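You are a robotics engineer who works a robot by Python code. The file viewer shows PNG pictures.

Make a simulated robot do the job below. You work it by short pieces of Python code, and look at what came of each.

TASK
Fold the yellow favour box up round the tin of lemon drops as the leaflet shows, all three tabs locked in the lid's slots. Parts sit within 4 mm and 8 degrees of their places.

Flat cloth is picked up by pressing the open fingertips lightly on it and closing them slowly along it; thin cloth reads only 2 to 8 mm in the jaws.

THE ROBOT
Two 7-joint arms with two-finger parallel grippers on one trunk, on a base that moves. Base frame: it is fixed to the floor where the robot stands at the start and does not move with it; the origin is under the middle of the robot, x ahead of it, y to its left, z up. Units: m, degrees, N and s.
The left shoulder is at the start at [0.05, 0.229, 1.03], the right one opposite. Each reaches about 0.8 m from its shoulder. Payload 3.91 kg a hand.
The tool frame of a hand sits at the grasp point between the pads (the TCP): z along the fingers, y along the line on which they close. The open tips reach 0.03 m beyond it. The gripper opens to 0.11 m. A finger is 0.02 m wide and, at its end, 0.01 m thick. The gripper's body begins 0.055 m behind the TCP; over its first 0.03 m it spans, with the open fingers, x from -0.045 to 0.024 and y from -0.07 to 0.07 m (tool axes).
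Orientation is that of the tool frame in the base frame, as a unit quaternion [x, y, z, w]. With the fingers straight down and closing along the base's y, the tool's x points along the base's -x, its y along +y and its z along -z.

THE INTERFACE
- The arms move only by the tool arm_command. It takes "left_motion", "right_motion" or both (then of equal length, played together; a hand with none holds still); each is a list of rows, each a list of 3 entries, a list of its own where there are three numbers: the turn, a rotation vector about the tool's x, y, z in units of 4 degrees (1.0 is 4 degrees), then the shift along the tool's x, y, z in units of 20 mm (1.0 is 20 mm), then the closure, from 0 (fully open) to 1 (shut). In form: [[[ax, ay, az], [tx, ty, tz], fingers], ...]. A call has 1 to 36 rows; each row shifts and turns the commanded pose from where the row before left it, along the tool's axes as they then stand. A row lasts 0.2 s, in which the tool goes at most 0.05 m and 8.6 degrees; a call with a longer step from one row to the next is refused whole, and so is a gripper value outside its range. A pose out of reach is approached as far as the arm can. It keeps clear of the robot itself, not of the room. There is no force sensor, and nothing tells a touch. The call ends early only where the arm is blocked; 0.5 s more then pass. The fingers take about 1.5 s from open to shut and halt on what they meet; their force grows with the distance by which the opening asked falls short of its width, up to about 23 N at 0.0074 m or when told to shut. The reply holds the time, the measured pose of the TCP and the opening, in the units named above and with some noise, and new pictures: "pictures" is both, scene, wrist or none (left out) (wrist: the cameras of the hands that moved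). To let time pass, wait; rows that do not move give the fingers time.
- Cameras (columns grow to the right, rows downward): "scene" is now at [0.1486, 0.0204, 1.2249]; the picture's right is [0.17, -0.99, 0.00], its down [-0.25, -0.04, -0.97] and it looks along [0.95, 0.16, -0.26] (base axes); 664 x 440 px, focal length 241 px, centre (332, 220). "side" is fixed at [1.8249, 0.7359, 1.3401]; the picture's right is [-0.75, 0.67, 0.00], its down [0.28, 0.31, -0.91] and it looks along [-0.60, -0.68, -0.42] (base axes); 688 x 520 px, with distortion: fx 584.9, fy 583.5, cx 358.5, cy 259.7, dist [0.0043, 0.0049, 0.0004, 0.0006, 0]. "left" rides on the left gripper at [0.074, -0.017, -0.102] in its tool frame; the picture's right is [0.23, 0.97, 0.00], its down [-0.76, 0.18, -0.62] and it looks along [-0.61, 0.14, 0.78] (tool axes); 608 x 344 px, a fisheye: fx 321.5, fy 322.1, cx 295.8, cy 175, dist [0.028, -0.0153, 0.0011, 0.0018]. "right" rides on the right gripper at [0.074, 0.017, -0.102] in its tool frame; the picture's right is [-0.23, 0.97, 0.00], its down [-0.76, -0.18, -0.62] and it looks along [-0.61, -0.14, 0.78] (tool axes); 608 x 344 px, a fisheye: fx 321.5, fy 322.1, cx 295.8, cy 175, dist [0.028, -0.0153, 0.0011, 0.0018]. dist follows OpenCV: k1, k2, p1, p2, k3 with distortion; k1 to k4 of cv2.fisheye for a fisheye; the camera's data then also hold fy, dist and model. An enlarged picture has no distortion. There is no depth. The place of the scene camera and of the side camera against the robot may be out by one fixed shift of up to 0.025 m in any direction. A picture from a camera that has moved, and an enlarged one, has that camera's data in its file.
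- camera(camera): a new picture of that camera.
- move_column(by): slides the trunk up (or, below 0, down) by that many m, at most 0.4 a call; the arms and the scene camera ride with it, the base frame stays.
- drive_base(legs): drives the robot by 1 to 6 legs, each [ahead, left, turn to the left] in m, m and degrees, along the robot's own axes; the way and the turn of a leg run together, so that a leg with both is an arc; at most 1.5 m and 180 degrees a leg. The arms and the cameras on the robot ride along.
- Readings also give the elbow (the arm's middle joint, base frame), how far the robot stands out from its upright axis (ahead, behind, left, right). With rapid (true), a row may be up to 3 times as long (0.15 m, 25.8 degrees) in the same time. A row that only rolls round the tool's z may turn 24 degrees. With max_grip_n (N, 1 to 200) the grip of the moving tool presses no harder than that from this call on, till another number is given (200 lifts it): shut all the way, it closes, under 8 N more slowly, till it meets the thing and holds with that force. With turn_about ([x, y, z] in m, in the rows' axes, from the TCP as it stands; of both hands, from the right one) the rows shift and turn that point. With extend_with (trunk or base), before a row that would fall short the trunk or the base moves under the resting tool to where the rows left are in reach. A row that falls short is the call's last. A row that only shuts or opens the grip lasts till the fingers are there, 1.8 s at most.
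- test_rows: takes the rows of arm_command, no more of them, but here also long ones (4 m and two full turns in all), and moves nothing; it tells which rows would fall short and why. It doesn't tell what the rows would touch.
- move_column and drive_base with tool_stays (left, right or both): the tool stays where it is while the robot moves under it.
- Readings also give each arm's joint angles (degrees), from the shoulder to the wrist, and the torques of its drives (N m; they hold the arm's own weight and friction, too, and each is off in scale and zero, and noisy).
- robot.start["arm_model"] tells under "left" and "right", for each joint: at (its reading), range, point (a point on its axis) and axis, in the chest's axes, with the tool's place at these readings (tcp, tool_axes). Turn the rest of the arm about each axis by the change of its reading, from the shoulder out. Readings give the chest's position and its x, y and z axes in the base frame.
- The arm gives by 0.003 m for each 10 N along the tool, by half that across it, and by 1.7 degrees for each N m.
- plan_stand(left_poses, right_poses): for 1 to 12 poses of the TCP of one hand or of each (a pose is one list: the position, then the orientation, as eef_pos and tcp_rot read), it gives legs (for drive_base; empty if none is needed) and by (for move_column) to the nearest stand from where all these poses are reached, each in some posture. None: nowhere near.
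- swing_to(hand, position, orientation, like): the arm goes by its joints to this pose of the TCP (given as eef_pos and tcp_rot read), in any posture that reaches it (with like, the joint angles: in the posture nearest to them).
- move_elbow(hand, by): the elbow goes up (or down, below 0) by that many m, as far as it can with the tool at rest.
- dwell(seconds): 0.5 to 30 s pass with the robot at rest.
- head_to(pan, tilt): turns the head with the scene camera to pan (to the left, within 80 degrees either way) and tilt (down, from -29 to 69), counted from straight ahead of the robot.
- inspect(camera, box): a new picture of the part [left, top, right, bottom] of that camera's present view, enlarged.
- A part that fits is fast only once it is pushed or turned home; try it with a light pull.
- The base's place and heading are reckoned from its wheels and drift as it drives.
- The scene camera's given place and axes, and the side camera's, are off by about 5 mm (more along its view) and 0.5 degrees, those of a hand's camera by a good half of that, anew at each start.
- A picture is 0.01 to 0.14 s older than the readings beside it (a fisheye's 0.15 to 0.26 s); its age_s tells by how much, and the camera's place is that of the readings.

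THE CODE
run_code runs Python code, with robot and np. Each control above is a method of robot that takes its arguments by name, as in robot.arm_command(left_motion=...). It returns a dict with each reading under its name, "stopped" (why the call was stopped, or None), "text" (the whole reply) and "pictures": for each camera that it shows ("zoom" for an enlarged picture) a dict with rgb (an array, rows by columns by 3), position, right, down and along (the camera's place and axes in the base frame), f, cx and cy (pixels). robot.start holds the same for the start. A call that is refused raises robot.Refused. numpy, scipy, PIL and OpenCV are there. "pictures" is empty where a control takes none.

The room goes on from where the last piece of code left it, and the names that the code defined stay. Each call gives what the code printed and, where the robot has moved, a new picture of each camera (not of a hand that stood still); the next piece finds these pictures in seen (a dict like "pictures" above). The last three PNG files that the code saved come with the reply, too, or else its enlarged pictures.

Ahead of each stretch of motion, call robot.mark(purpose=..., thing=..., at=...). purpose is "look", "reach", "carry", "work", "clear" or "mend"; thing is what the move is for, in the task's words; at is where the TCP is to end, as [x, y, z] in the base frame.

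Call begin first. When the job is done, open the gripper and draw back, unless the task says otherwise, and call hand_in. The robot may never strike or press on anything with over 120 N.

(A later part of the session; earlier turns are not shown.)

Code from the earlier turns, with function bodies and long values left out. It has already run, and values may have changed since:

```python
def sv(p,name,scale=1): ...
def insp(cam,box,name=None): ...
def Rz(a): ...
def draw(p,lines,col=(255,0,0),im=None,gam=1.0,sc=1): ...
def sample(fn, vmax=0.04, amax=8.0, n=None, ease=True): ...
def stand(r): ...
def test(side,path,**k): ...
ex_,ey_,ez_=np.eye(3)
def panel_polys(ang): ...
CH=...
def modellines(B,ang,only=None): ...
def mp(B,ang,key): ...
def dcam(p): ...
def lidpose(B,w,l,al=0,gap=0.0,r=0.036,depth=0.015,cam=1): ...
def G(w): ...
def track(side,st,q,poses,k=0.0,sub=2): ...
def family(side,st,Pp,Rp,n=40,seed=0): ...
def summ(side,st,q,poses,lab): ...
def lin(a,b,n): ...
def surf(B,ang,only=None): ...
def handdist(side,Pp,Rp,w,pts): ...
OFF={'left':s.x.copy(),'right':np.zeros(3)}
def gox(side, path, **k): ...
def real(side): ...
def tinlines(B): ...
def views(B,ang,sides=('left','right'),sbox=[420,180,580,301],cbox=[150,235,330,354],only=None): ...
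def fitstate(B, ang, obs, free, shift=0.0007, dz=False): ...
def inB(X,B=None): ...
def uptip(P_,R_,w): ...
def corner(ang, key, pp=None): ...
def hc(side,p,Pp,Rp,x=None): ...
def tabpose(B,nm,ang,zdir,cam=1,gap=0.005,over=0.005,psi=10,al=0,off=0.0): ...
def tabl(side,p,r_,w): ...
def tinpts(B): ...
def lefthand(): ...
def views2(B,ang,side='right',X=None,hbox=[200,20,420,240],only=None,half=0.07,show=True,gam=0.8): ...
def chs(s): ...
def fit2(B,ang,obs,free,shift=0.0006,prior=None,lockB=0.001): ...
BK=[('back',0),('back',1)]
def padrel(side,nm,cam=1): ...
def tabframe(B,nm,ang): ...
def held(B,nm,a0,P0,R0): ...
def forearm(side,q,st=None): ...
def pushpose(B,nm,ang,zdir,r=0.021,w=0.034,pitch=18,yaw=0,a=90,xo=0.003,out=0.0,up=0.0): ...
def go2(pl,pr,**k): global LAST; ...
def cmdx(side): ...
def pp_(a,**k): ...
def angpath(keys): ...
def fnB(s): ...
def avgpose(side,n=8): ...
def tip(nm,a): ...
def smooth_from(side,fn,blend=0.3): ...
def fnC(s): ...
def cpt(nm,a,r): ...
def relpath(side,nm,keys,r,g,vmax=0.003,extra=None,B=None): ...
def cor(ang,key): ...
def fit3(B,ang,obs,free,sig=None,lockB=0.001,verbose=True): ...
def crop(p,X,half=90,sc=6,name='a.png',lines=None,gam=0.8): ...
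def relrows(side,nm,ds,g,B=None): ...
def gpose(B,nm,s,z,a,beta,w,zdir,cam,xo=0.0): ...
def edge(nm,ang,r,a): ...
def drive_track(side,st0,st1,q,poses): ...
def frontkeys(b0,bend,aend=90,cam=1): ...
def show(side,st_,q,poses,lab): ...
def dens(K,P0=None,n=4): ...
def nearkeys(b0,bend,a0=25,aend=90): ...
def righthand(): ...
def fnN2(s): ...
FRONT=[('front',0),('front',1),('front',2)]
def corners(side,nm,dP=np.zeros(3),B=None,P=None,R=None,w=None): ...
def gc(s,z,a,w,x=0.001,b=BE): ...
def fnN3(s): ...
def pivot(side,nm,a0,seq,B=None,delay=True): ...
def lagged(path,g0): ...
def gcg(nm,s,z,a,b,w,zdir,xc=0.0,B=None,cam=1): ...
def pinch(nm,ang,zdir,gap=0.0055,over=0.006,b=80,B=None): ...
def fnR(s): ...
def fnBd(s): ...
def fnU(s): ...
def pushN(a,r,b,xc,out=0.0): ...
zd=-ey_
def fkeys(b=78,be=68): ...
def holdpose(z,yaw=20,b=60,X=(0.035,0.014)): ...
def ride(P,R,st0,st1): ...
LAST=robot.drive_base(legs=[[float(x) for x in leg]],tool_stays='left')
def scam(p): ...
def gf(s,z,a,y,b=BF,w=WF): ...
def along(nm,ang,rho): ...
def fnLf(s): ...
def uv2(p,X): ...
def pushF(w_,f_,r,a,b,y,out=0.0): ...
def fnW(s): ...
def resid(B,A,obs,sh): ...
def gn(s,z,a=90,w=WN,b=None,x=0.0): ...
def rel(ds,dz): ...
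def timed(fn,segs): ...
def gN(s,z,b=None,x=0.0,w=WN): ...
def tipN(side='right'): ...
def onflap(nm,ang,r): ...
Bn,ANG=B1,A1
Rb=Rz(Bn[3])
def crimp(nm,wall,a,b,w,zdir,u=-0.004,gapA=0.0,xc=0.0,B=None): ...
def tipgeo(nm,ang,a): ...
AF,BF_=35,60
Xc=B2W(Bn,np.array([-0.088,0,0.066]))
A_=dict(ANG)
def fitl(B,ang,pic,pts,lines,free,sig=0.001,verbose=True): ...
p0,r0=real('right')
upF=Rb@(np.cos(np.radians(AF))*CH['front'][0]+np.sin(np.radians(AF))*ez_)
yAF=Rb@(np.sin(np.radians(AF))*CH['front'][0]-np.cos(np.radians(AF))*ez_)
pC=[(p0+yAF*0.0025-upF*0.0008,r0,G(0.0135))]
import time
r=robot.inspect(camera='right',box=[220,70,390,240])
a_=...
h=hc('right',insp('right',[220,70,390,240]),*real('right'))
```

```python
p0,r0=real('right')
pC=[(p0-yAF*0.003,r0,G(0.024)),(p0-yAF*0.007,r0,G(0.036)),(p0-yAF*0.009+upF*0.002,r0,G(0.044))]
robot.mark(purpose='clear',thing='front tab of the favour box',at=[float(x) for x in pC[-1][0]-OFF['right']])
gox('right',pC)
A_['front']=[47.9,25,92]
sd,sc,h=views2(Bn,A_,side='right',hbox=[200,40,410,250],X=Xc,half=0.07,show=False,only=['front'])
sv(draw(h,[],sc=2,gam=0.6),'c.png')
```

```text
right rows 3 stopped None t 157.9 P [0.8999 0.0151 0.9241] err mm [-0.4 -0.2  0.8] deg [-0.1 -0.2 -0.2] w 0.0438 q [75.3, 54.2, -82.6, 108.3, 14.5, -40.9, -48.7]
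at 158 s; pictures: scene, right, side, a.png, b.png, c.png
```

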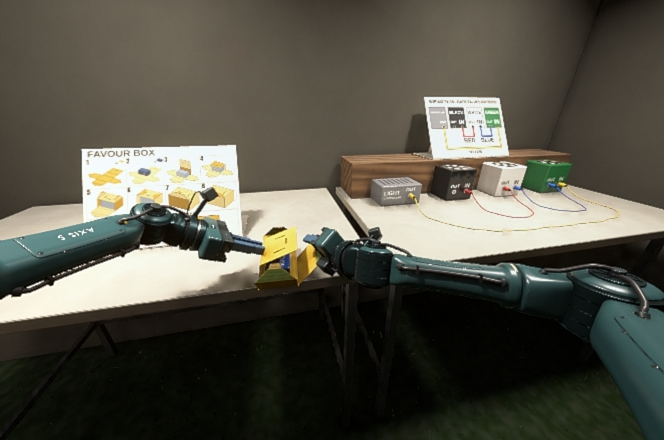

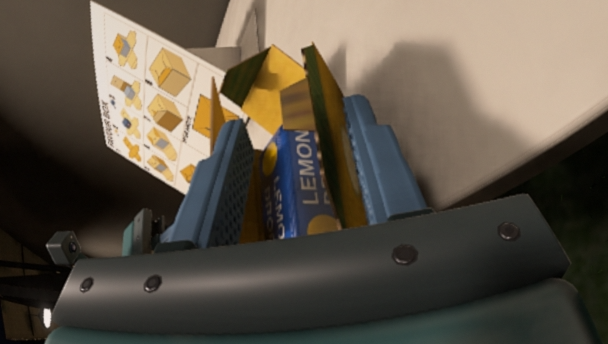

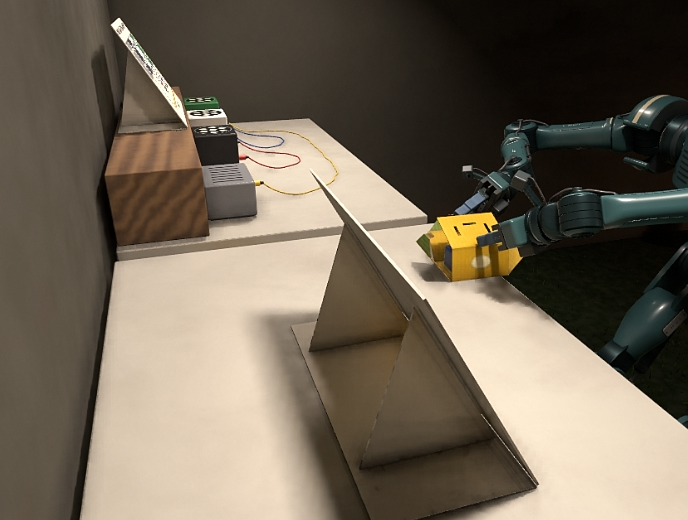

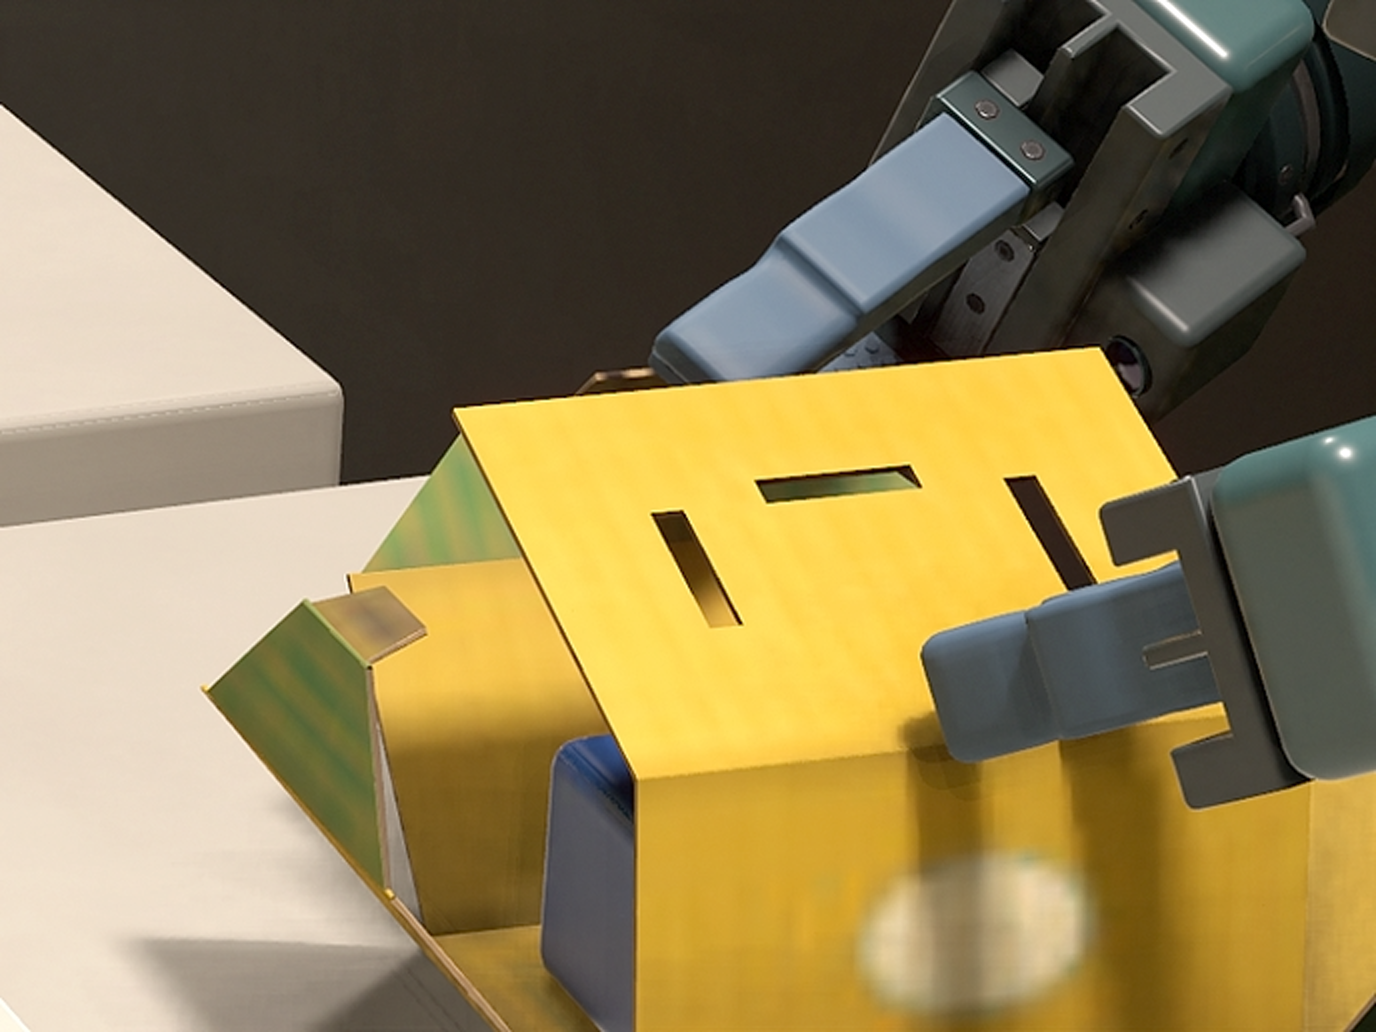

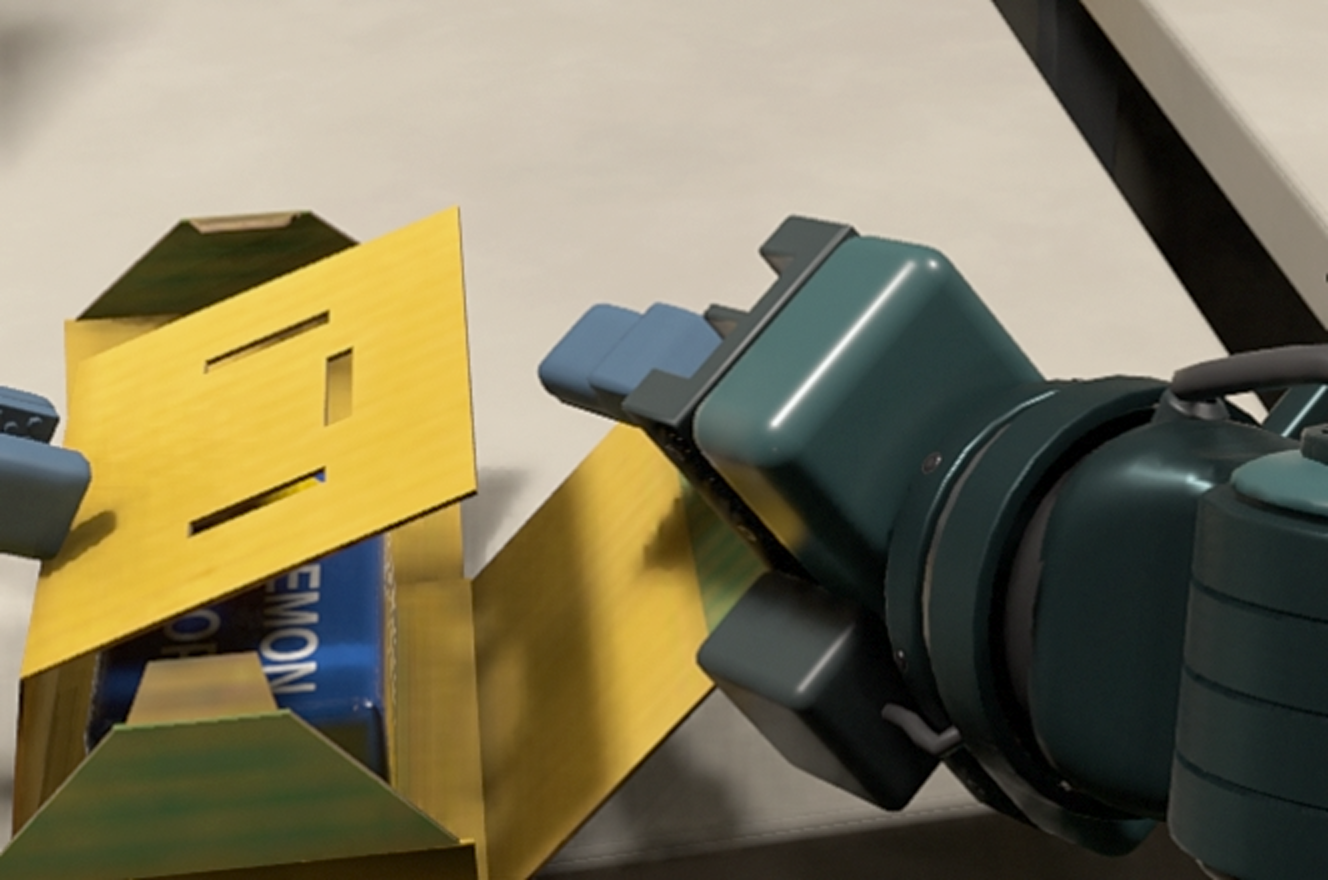

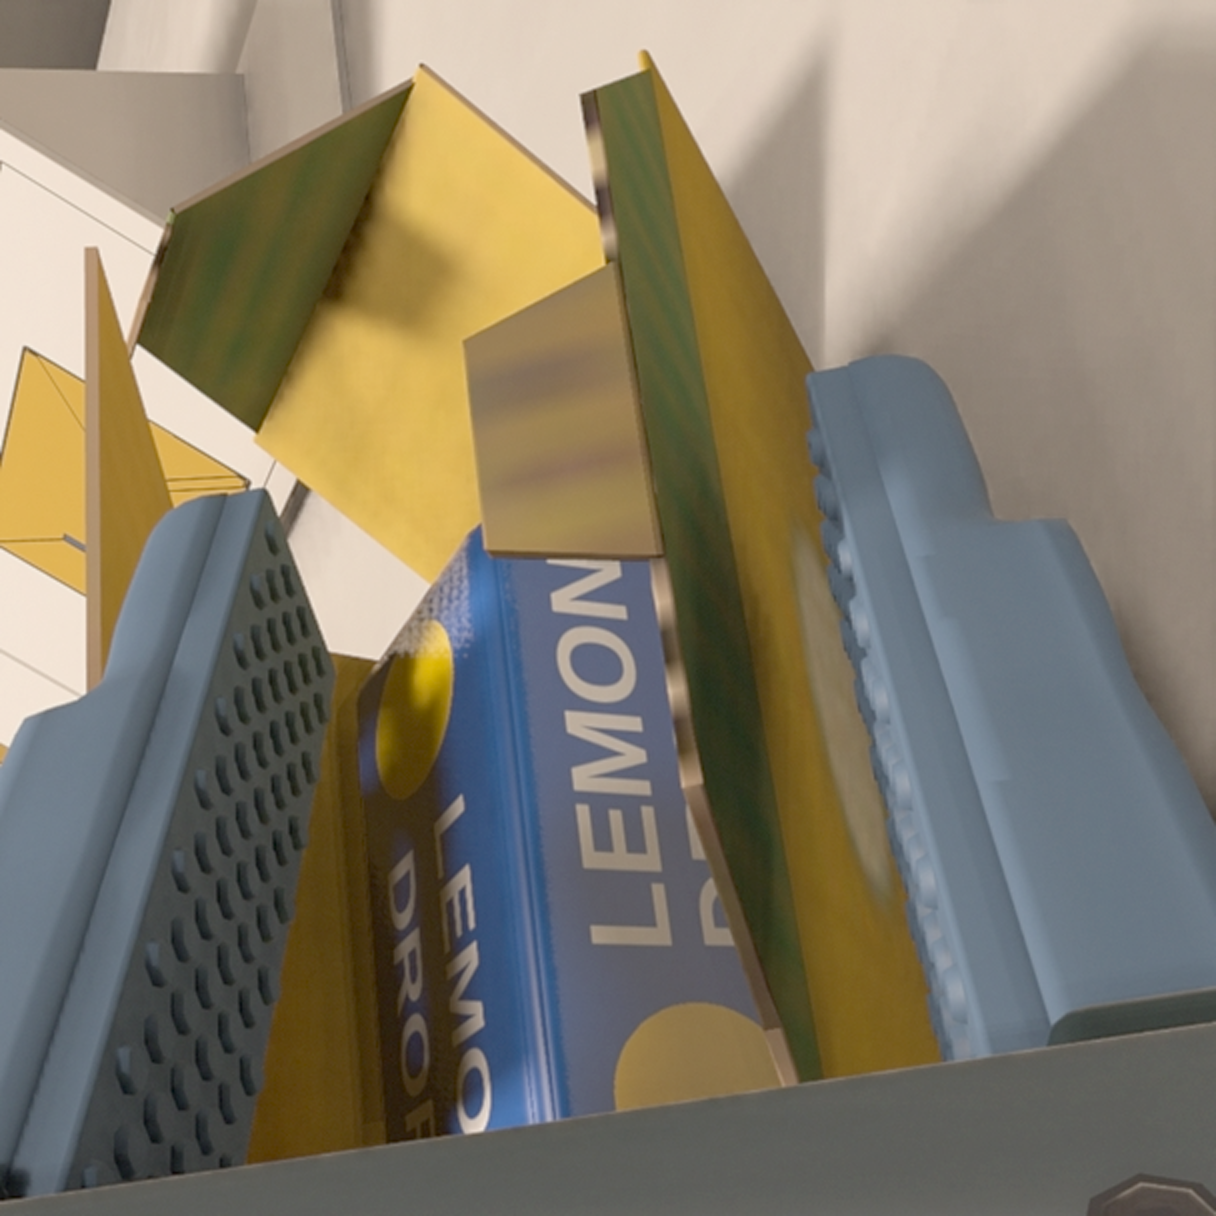

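```python
a_,s_=fitl(Bn,A_,h,{('front1',2,'o'):(703,785),('front1',2):(684,788),('front1',1,'o'):(596,91),('front1',1):(581,95),('front2',2,'o'):(485,552),('front2',1,'o'):(464,341),('front0',1,'o'):(649,52)},[(('front0',1,'o'),('front0',2,'o'),[(720,480),(820,1075)]),(('front0',0,'o'),('front0',1,'o'),[(810,365)])],FRONT,sig=0.0015)
B1,A1,sh=fit3(Bn,a_,[(h,{('front1',2,'o'):(703,785),('front1',1,'o'):(596,91),('front2',2,'o'):(485,552),('front2',1,'o'):(464,341),('front0',1,'o'):(649,52),('far0',2,'m'):(421,66),('far1',2,'m'):(173,212),('back1',2,'o'):(86,247),('far0',1):(256,438)}),(sd,{('front2',1,'o'):(596,373),('front0',1,'m'):(349,577),('far0',2,'m'):(205,688),('far0',1,'m'):(389,894),('back1',1,'o'):(1101,348),('back1',2,'o'):(454,409),('back1',3,'o'):(637,777)})],FRONT+BK,sig=[0.002,0.0004],lockB=0.002)
```

```text
{'front': [47.4, -3.9, 85.1]} res [-0.6  0.3 -0.6  1.  -0.3 -0.3 -0.6  0.4  1.5 -1.6  0.8  0.4 -0.9 -0.2  0.   0.6 -0.3] shift(box) [-1.   0.2 -2. ]
B [ 0.9614  0.0949  0.8492 62.8832] {'back': [98.7, 60.6], 'front': [48.0, -3.9, 83.5], 'near': [51.9, 50.1, 53.1], 'far': [51.7, 51.1, 63.9]} maxres 1.8 shift(box) [[-0.9, 0.1, -1.2], [0.0, -0.0, -0.1]]
at 158 s; pictures: none, as the robot has not moved
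```

```python
Bn,ANG=B1,A1; Rb=Rz(Bn[3]); ANG['front']=[47.8,-3.9,84.3]
dO=np.array(sh[0])*0.7   # the hand really is this much off its reading here
AF=6; print(tipgeo('front',ANG['front'],AF))
def cr(a,w,g,u=-0.004):
    p,r_=crimp('front',ANG['front'][0],a,BF_,w,zd,u=u,gapA=g); return p-dO,r_,G(w)
p0,r0=real('right')
pR=sample(smooth_from('right',lambda s:cr(35+(AF-35)*s,0.044,0.006-0.002*s,-0.002-0.0025*s),blend=0.6),amax=8)
pR=[(p,r_,G(0.0438)) for p,r_,g in pR]
pC=lagged([cr(AF,w_,g_,-0.0045) for g_,w_ in ((0.001,0.035),(0,0.027),(0,0.019),(0,0.011))],G(0.0438))
pts=surf(Bn,ANG)
for p,r_,g in pR+pC[-1:]: print(inB(p)[0],handdist('right',p+dO,r_,0.11*(1-g),pts),tabl('right',p,r_,0.11*(1-g)))
Q=show('right',stand(LAST),LAST['right_joint angles'],[(p,r_) for p,r_,g in pR+pC],'crimp2')
test('right',[(p-OFF['right'],r_,g) for p,r_,g in pR+pC])
```

```text
[[16.6, 21.3], [26.6, 15.0]]
[-99.5  21.7  73. ] {'body': 33.0, 'cam': 102.9, 'f+': 6.6, 'f-': 16.8} 34.7
[-102.4   21.3   71.6] {'body': 32.7, 'cam': 103.7, 'f+': 5.9, 'f-': 16.1} 34.1
[-105.    20.9   69.7] {'body': 32.3, 'cam': 104.8, 'f+': 5.2, 'f-': 13.3} 33.6
[-106.8   20.9   66.9] {'body': 32.0, 'cam': 105.8, 'f+': 4.4, 'f-': 10.4} 31.1
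[-107.6   20.9   65.3] {'body': 31.9, 'cam': 106.5, 'f+': 4.0, 'f-': 9.0} 29.0
[-108.9   20.9   52.9] {'body': 31.9, 'cam': 107.6, 'f+': 1.3, 'f-': -8.2} 32.9
crimp2 margin [97, 77, 66, 35, 149, 75, 128] min|j6| 28.0 maxstep 9.0 fore 114.0 end [49, 54, -61, 106, -15, -28, -13]
every row is in reach
at 158 s; pictures: scene, side
```

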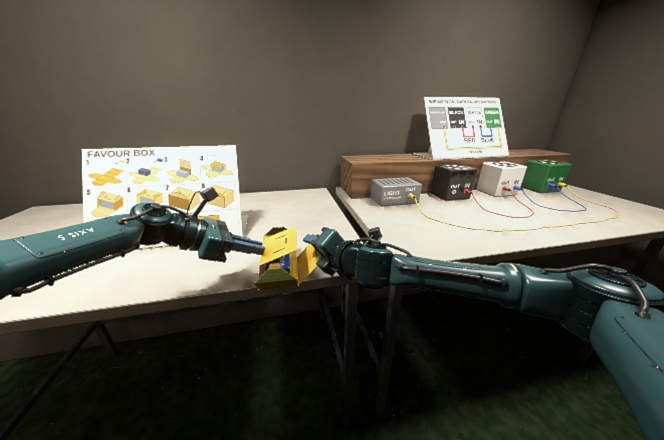

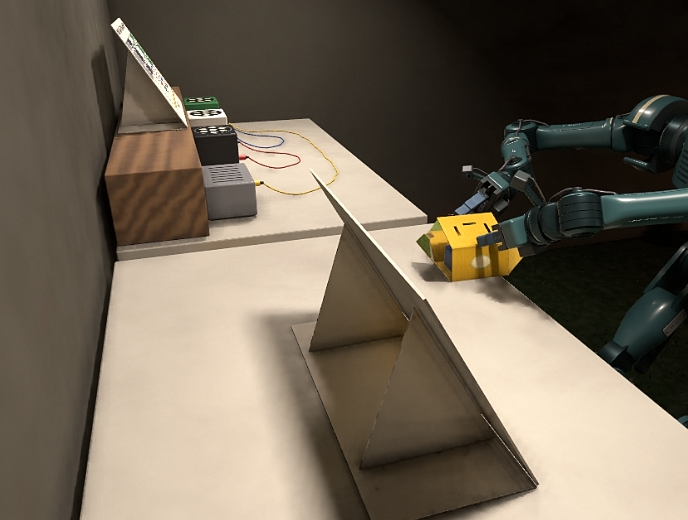

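```python
robot.mark(purpose='work',thing='front tab of the favour box (crease it square)',at=[float(x) for x in pC[-1][0]-OFF['right']])
gox('right',pR+pC)
A_['front']=[47.8,-33,160]
time.sleep(0.4)
sd,sc,h=views2(Bn,A_,side='right',hbox=[220,70,390,240],X=Xc,half=0.07,show=False,only=['front'])
sv(draw(h,[],sc=2,gam=0.6),'c.png')
```

```text
right rows 10 stopped None t 160.6 P [0.8951 0.0052 0.9018] err mm [-0.8  0.2 -1.6] deg [0.1 0.3 0.1] w 0.0106 q [49.9, 53.5, -61.4, 105.4, -14.1, -26.8, -13.6]
at 161 s; pictures: scene, right, side, a.png, b.png, c.png
```

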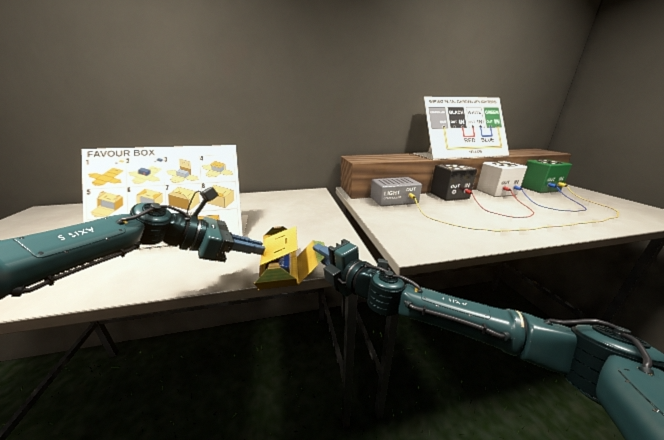

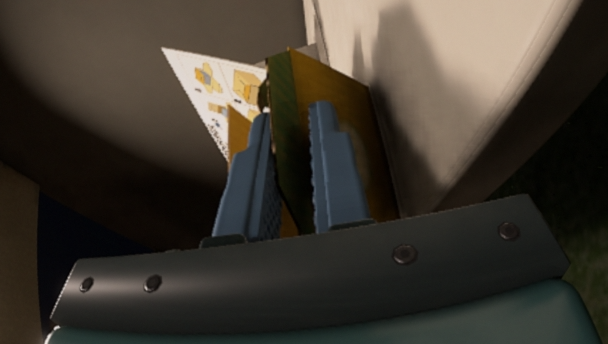

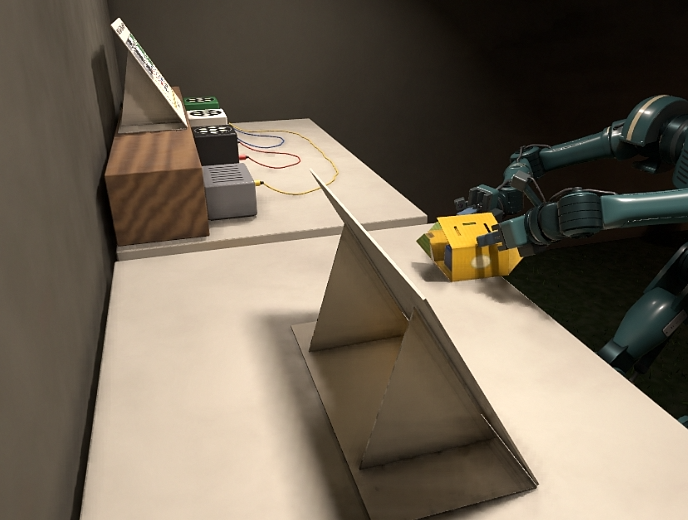

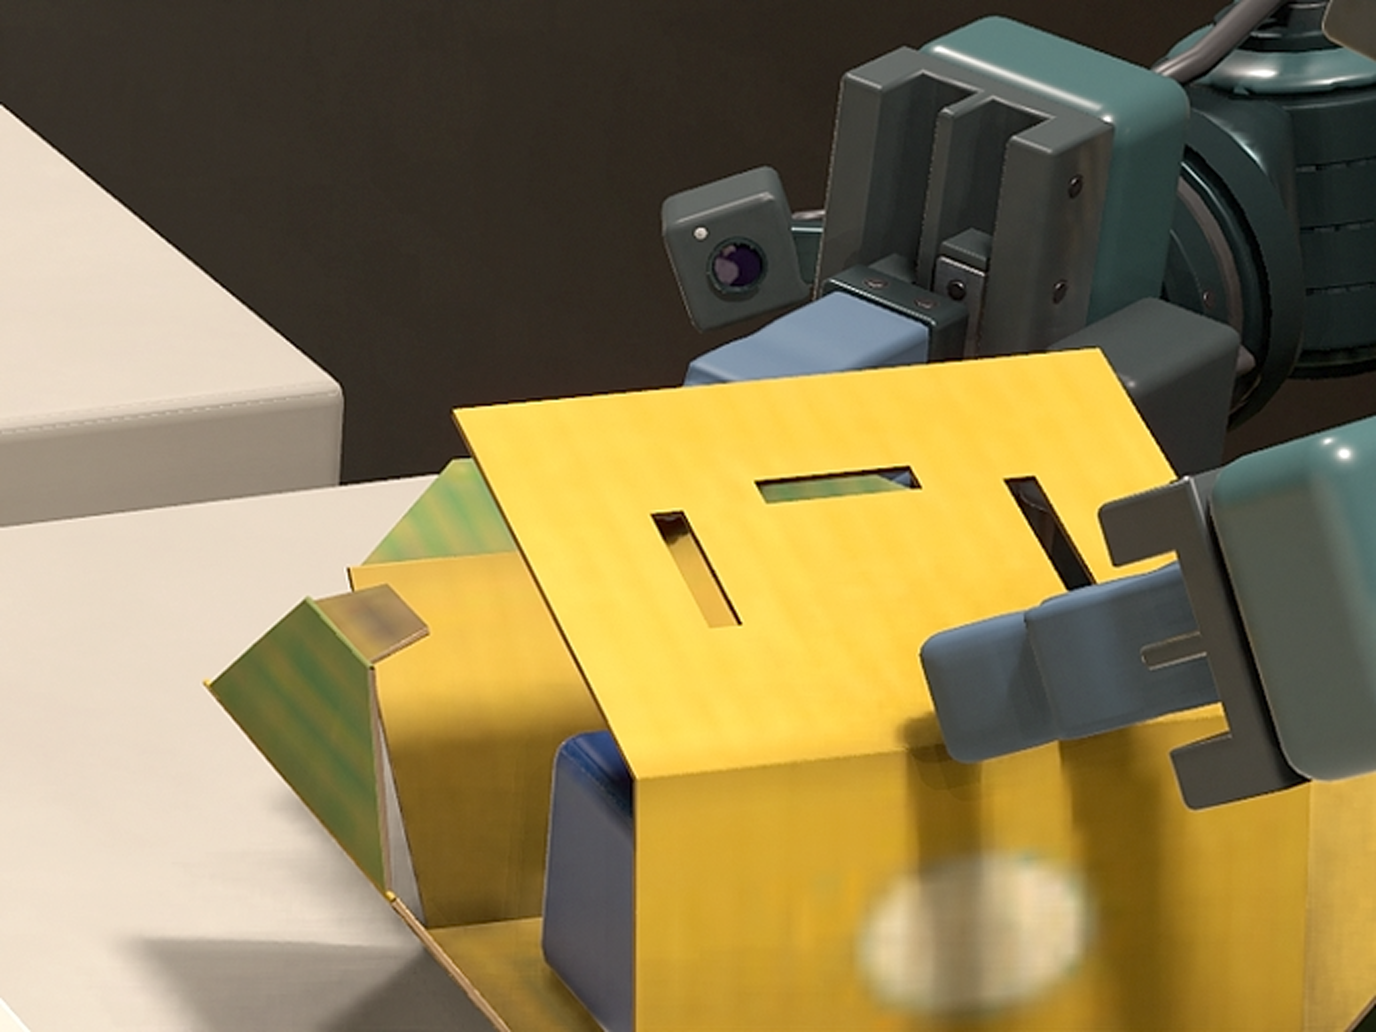

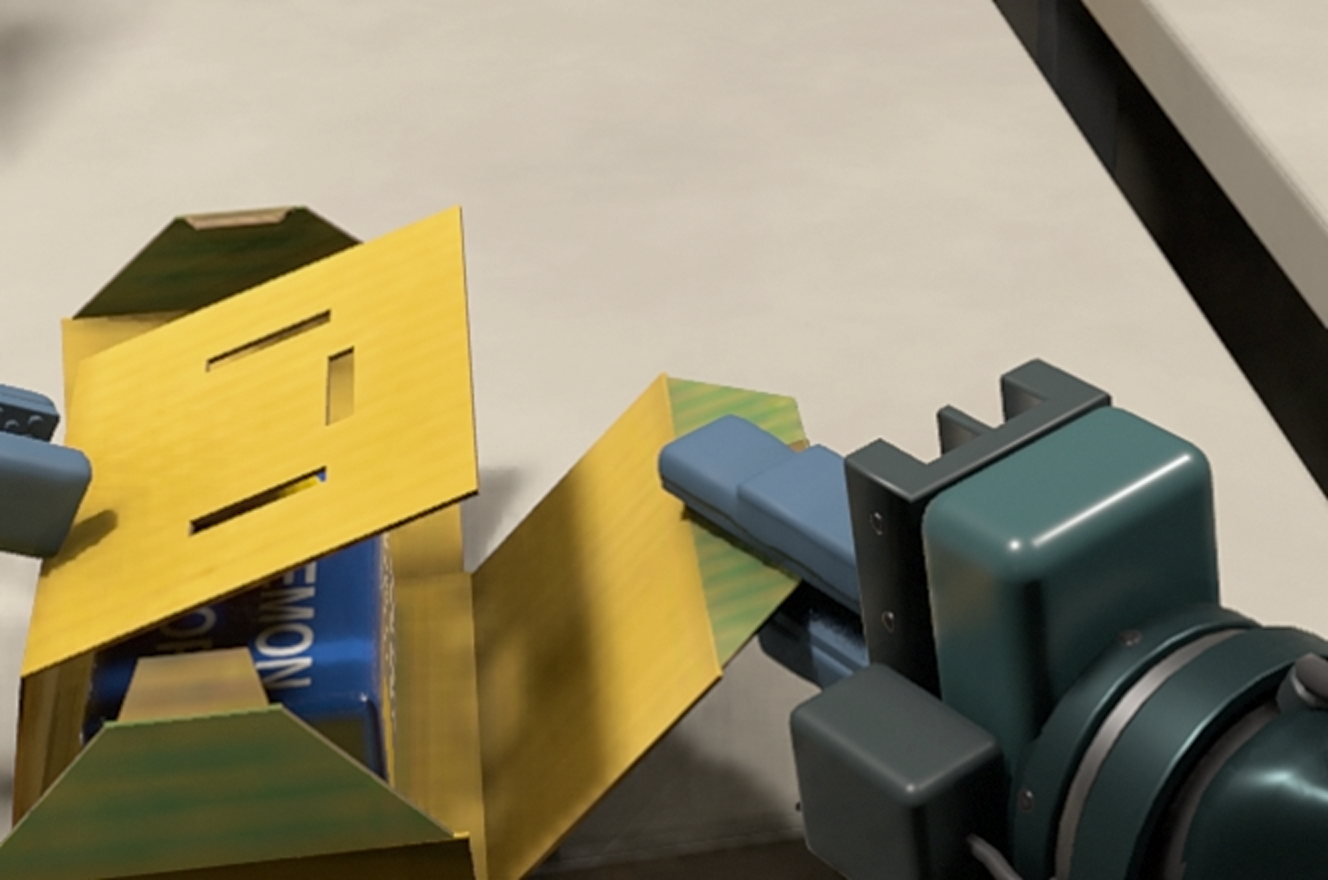

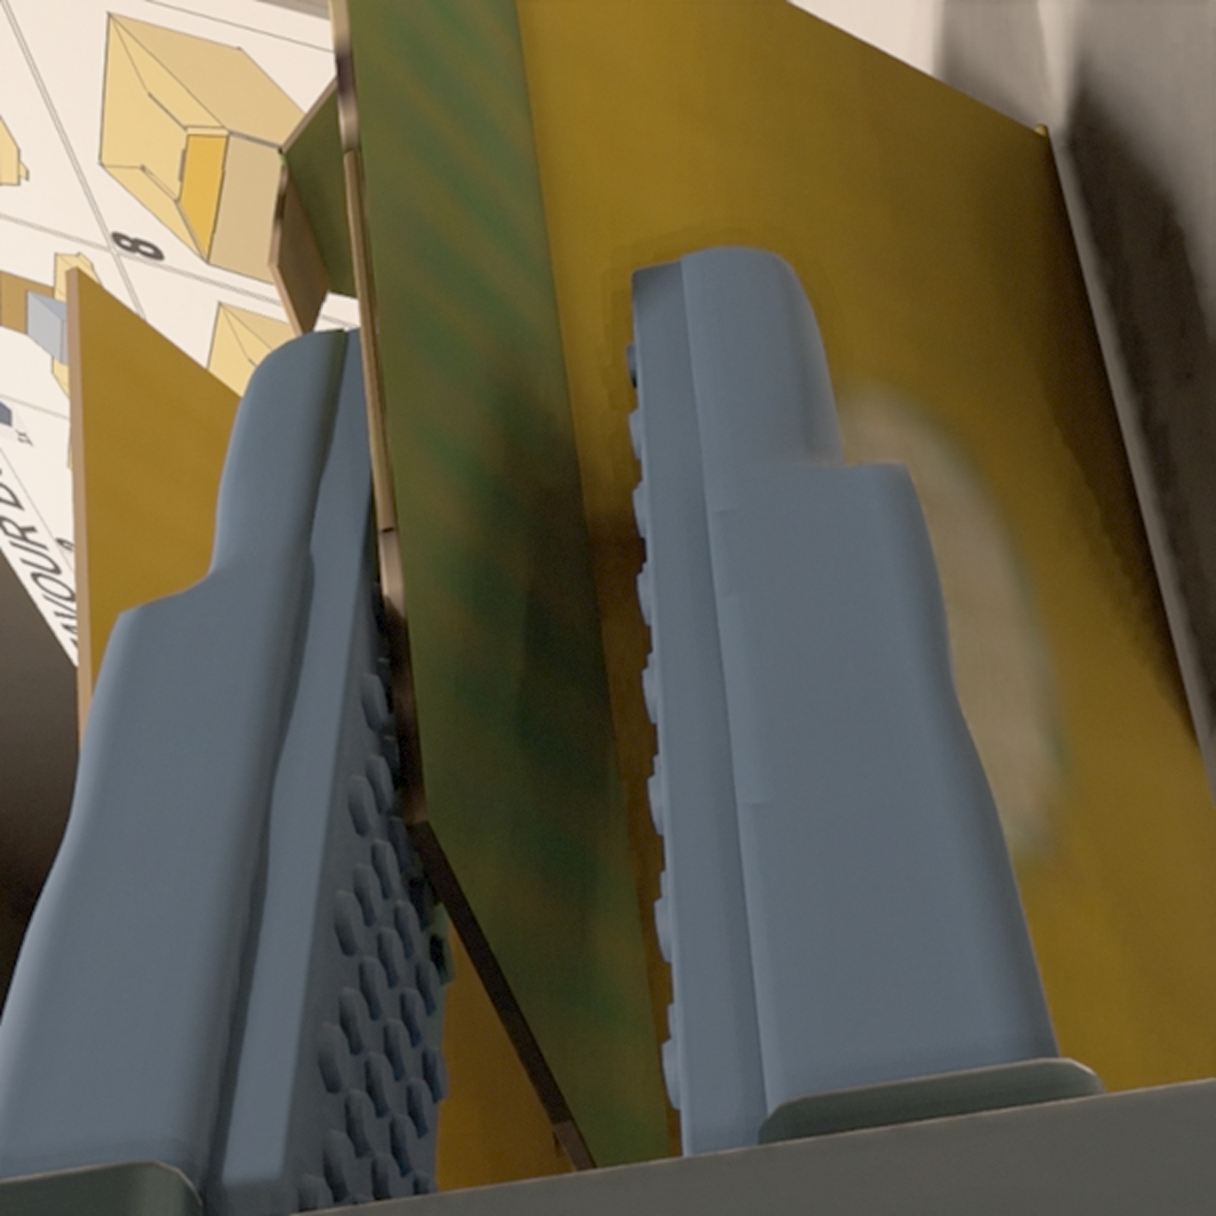

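```python
a_,s_=fitl(Bn,A_,h,{('front1',2,'o'):(428,821),('front0',0,'o'):(1046,128)},[(('front0',1,'o'),('front0',2,'o'),[(516,5),(600,620),(668,1150)]),(('front1',1,'o'),('front1',2,'o'),[(348,5),(399,530)]),(('front1',2,'o'),('front1',3,'o'),[(595,1165)]),(('front0',0,'o'),('front0',1,'o'),[(795,3)])],FRONT[:2],sig=0.002)
print(tipgeo('front',a_['front'],AF)); print(LAST['right_joint torques'])
a2,s2=fitl(Bn,a_,sc,{('front0',1,'m'):(665,374),('front0',2,'m'):(722,677),('front1',1):(794,398),('front0',0):(472,573)},[(('front1',2),('front1',3),[(795,583)])],FRONT[:2],sig=0.002)
```

```text
{'front': [46.3, -24.8, 160.0]} res [ 0.5  0.7 -0.1  0.6 -2.1 -1.4  1.4 -1.3  0.   2.  -1. ] shift(box) [-0.5 -1.3 -0.4]
[[7.2, 26.0], [8.1, 14.3]]
[9.68, 4.14, 8.74, 3.62, -0.65, 0.16, -0.07]
{'front': [47.0, -31.4, 160.0]} res [-0.6 -0.5  0.3 -0.5  0.  -0.8 -0.6  1.1  1.1] shift(box) [-0.7  1.9 -0.3]
at 161 s; pictures: none, as the robot has not moved
```

```python
p0,r0=real('right'); yAF=Rb@(np.sin(np.radians(AF))*CH['front'][0]-np.cos(np.radians(AF))*ez_)
pC=[(p0-yAF*0.002,r0,G(0.023)),(p0-yAF*0.005-r0[:,2]*0.002,r0,G(0.034)),(p0-yAF*0.008-r0[:,2]*0.006,r0,G(0.042))]
robot.mark(purpose='clear',thing='front tab of the favour box',at=[float(x) for x in pC[-1][0]-OFF['right']])
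gox('right',pC)
time.sleep(0.3)
A_['front']=[47.5,-20,90]
sd,sc,h=views2(Bn,A_,side='right',hbox=[200,40,410,250],X=Xc,half=0.07,show=False,only=['front'])
sv(draw(h,[],sc=2,gam=0.6),'c.png')
```

```text
right rows 3 stopped None t 161.8 P [0.8907 0.0051 0.9105] err mm [ 1.2 -0.5  0.4] deg [-0.2  0.1  0.1] w 0.0416 q [50.8, 54.9, -61.8, 107.2, -12.4, -27.6, -14.2]
at 162 s; pictures: scene, right, side, a.png, b.png, c.png
```

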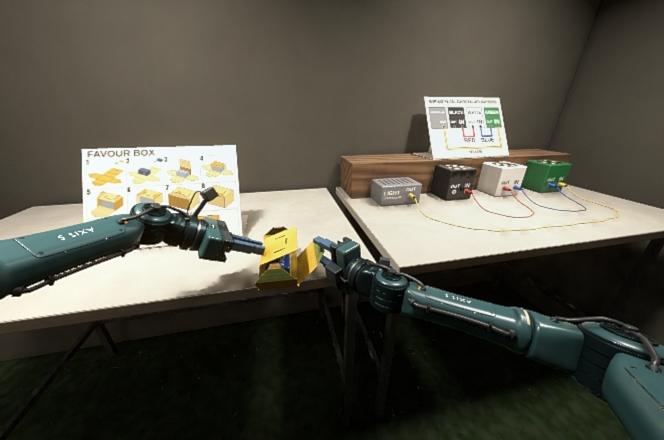

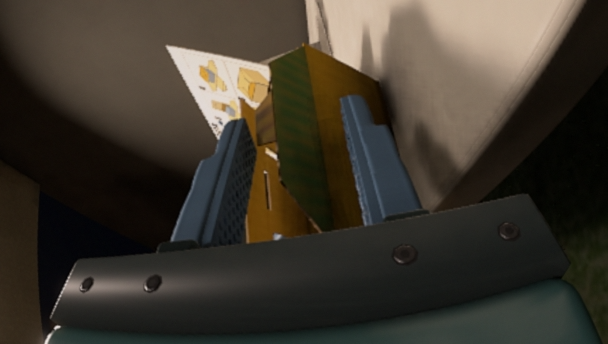

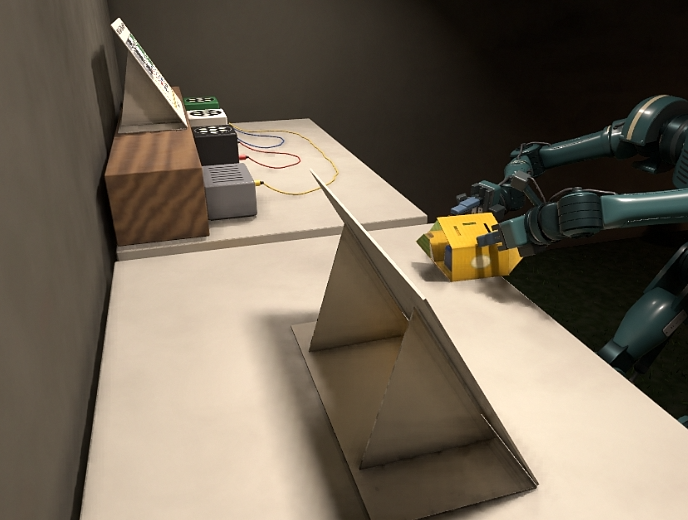

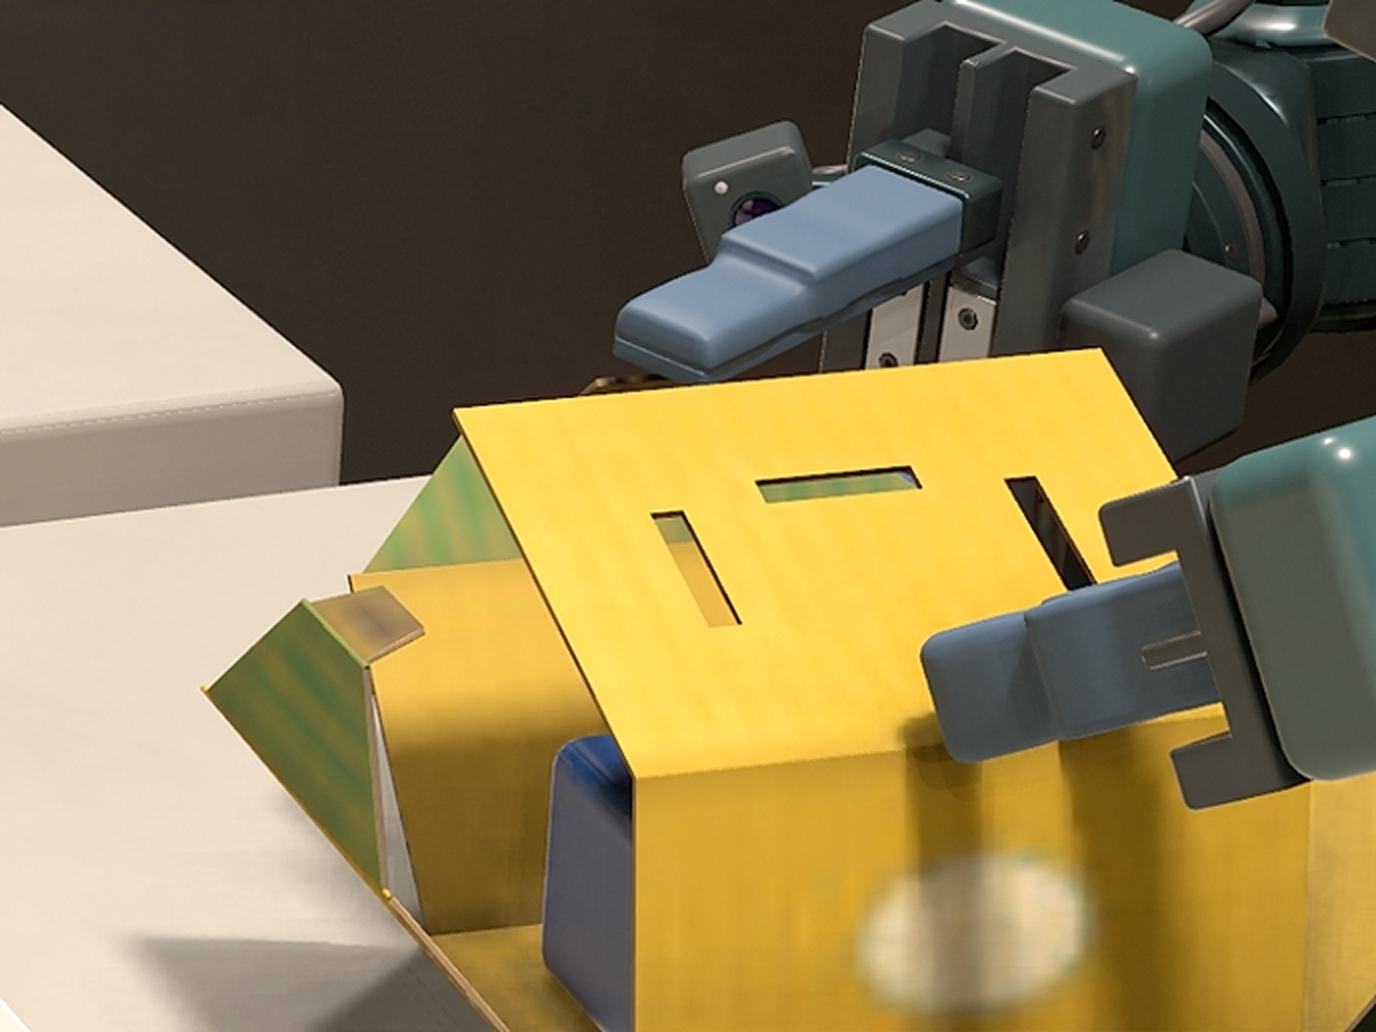

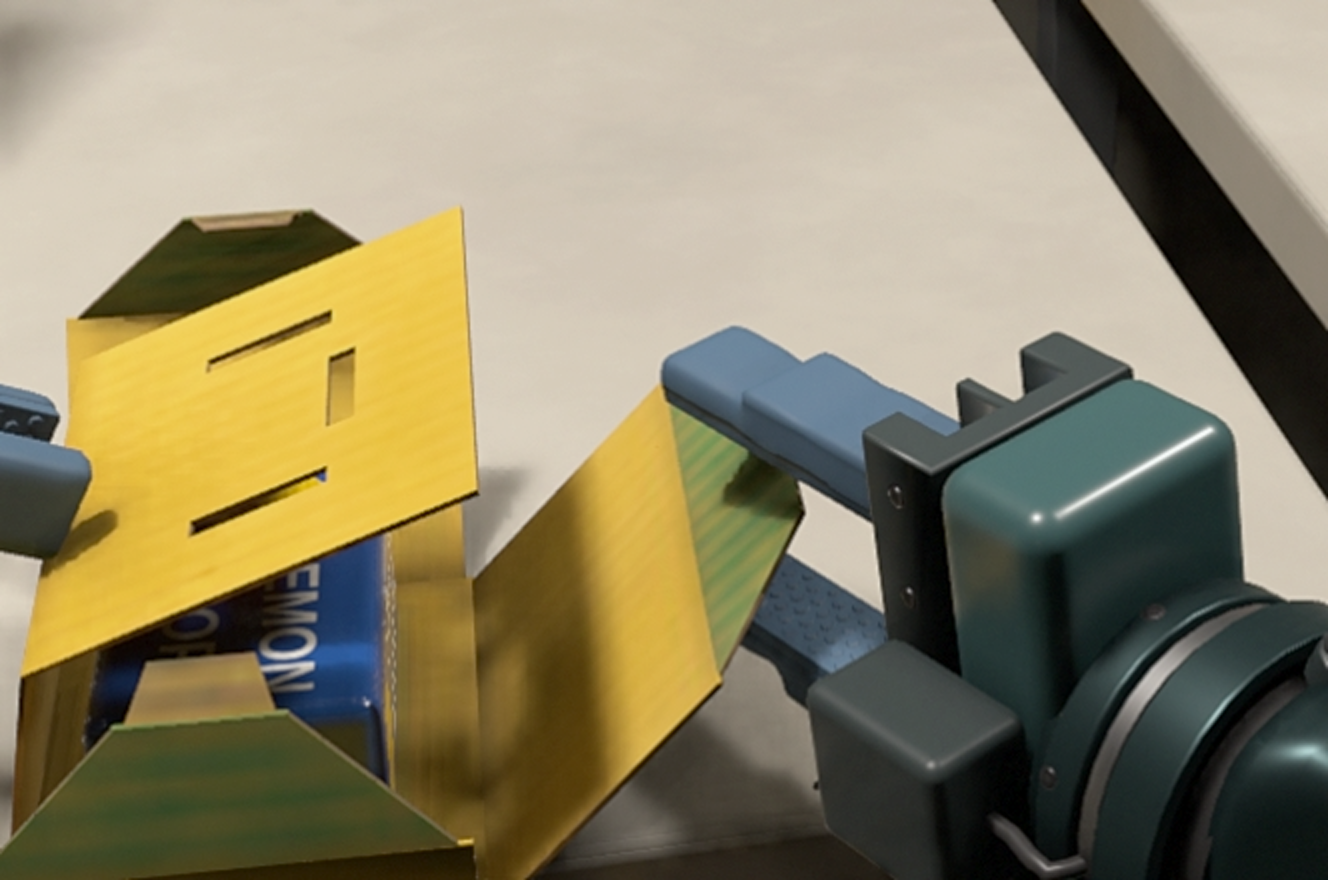

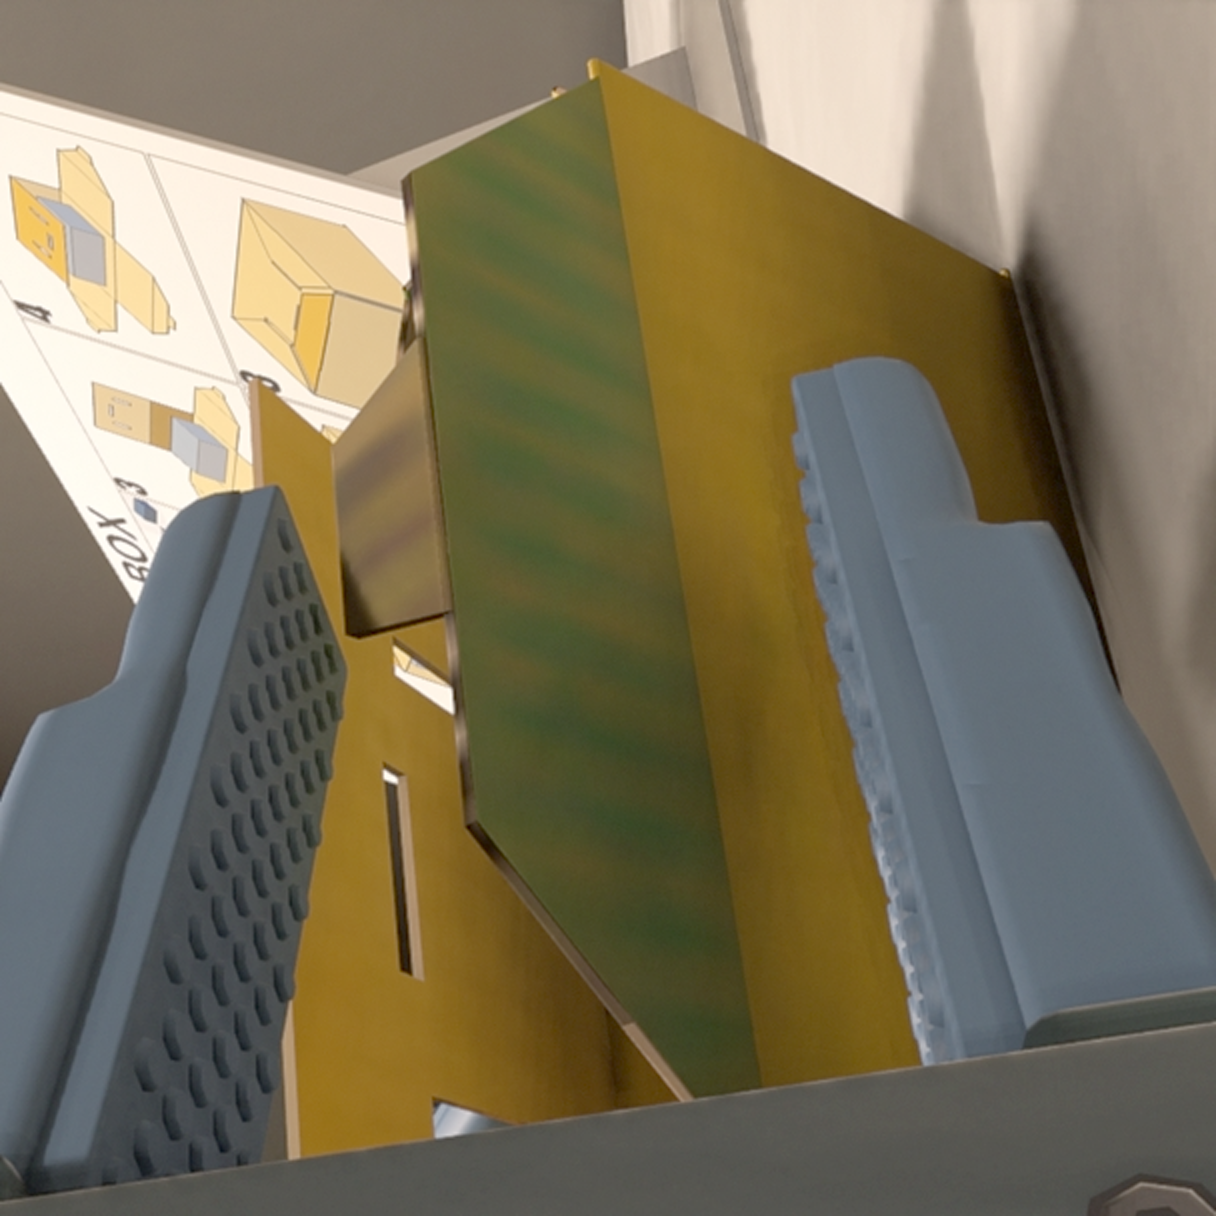

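```python
B1,A1,sh=fit3(Bn,A_,[(h,{('front1',2,'o'):(476,821),('front1',1,'o'):(412,175),('front2',2,'o'):(346,634),('front2',1,'o'):(332,446),('front2',3,'o'):(446,612),('front0',1,'o'):(600,62),('front0',0,'o'):(1008,272),('back1',2,'o'):(248,378),('sF',1):(384,765)}),
 (sd,{('front2',1,'o'):(596,378),('front0',1,'m'):(351,577),('far0',2,'m'):(204,689),('far0',1,'m'):(386,894),('back1',1,'o'):(1101,348),('back1',2,'o'):(454,409),('back1',3,'o'):(637,777)}),
 (sc,{('front0',2,'m'):(720,683),('front1',2,'m'):(803,512),('front0',0):(474,579),('back1',1,'o'):(478,491),('back1',2,'o'):(463,206),('back1',0,'o'):(22,675)})],FRONT+BK,sig=[0.002,0.0004,0.001],lockB=0.002)
a_,s_=fitl(B1,A1,h,{('front1',2,'o'):(476,821),('front1',1,'o'):(412,175),('front2',2,'o'):(346,634),('front2',1,'o'):(332,446),('front2',3,'o'):(446,612),('front0',1,'o'):(600,62),('front0',0,'o'):(1008,272)},[(('front0',1,'o'),('front0',2,'o'),[(670,520),(762,1080)])],FRONT,sig=0.002)
```

```text
B [ 0.962   0.0953  0.8492 62.6107] {'back': [98.9, 60.8], 'front': [47.5, -4.6, 86.8], 'near': [51.9, 50.1, 53.1], 'far': [51.7, 51.1, 63.9]} maxres 4.0 shift(box) [[-1.9, 0.4, 0.8], [0.0, -0.1, -0.4], [0.3, 0.7, 0.5]]
{'front': [47.5, -4.6, 87.3]} res [ 1.9  0.1 -0.4  0.8 -0.  -0.  -0.3  0.8 -0.7 -0.7 -2.1 -1.1  0.3  0.3  0.5  0.3] shift(box) [-2.   0.5  0.6]
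at 162 s; pictures: none, as the robot has not moved
```

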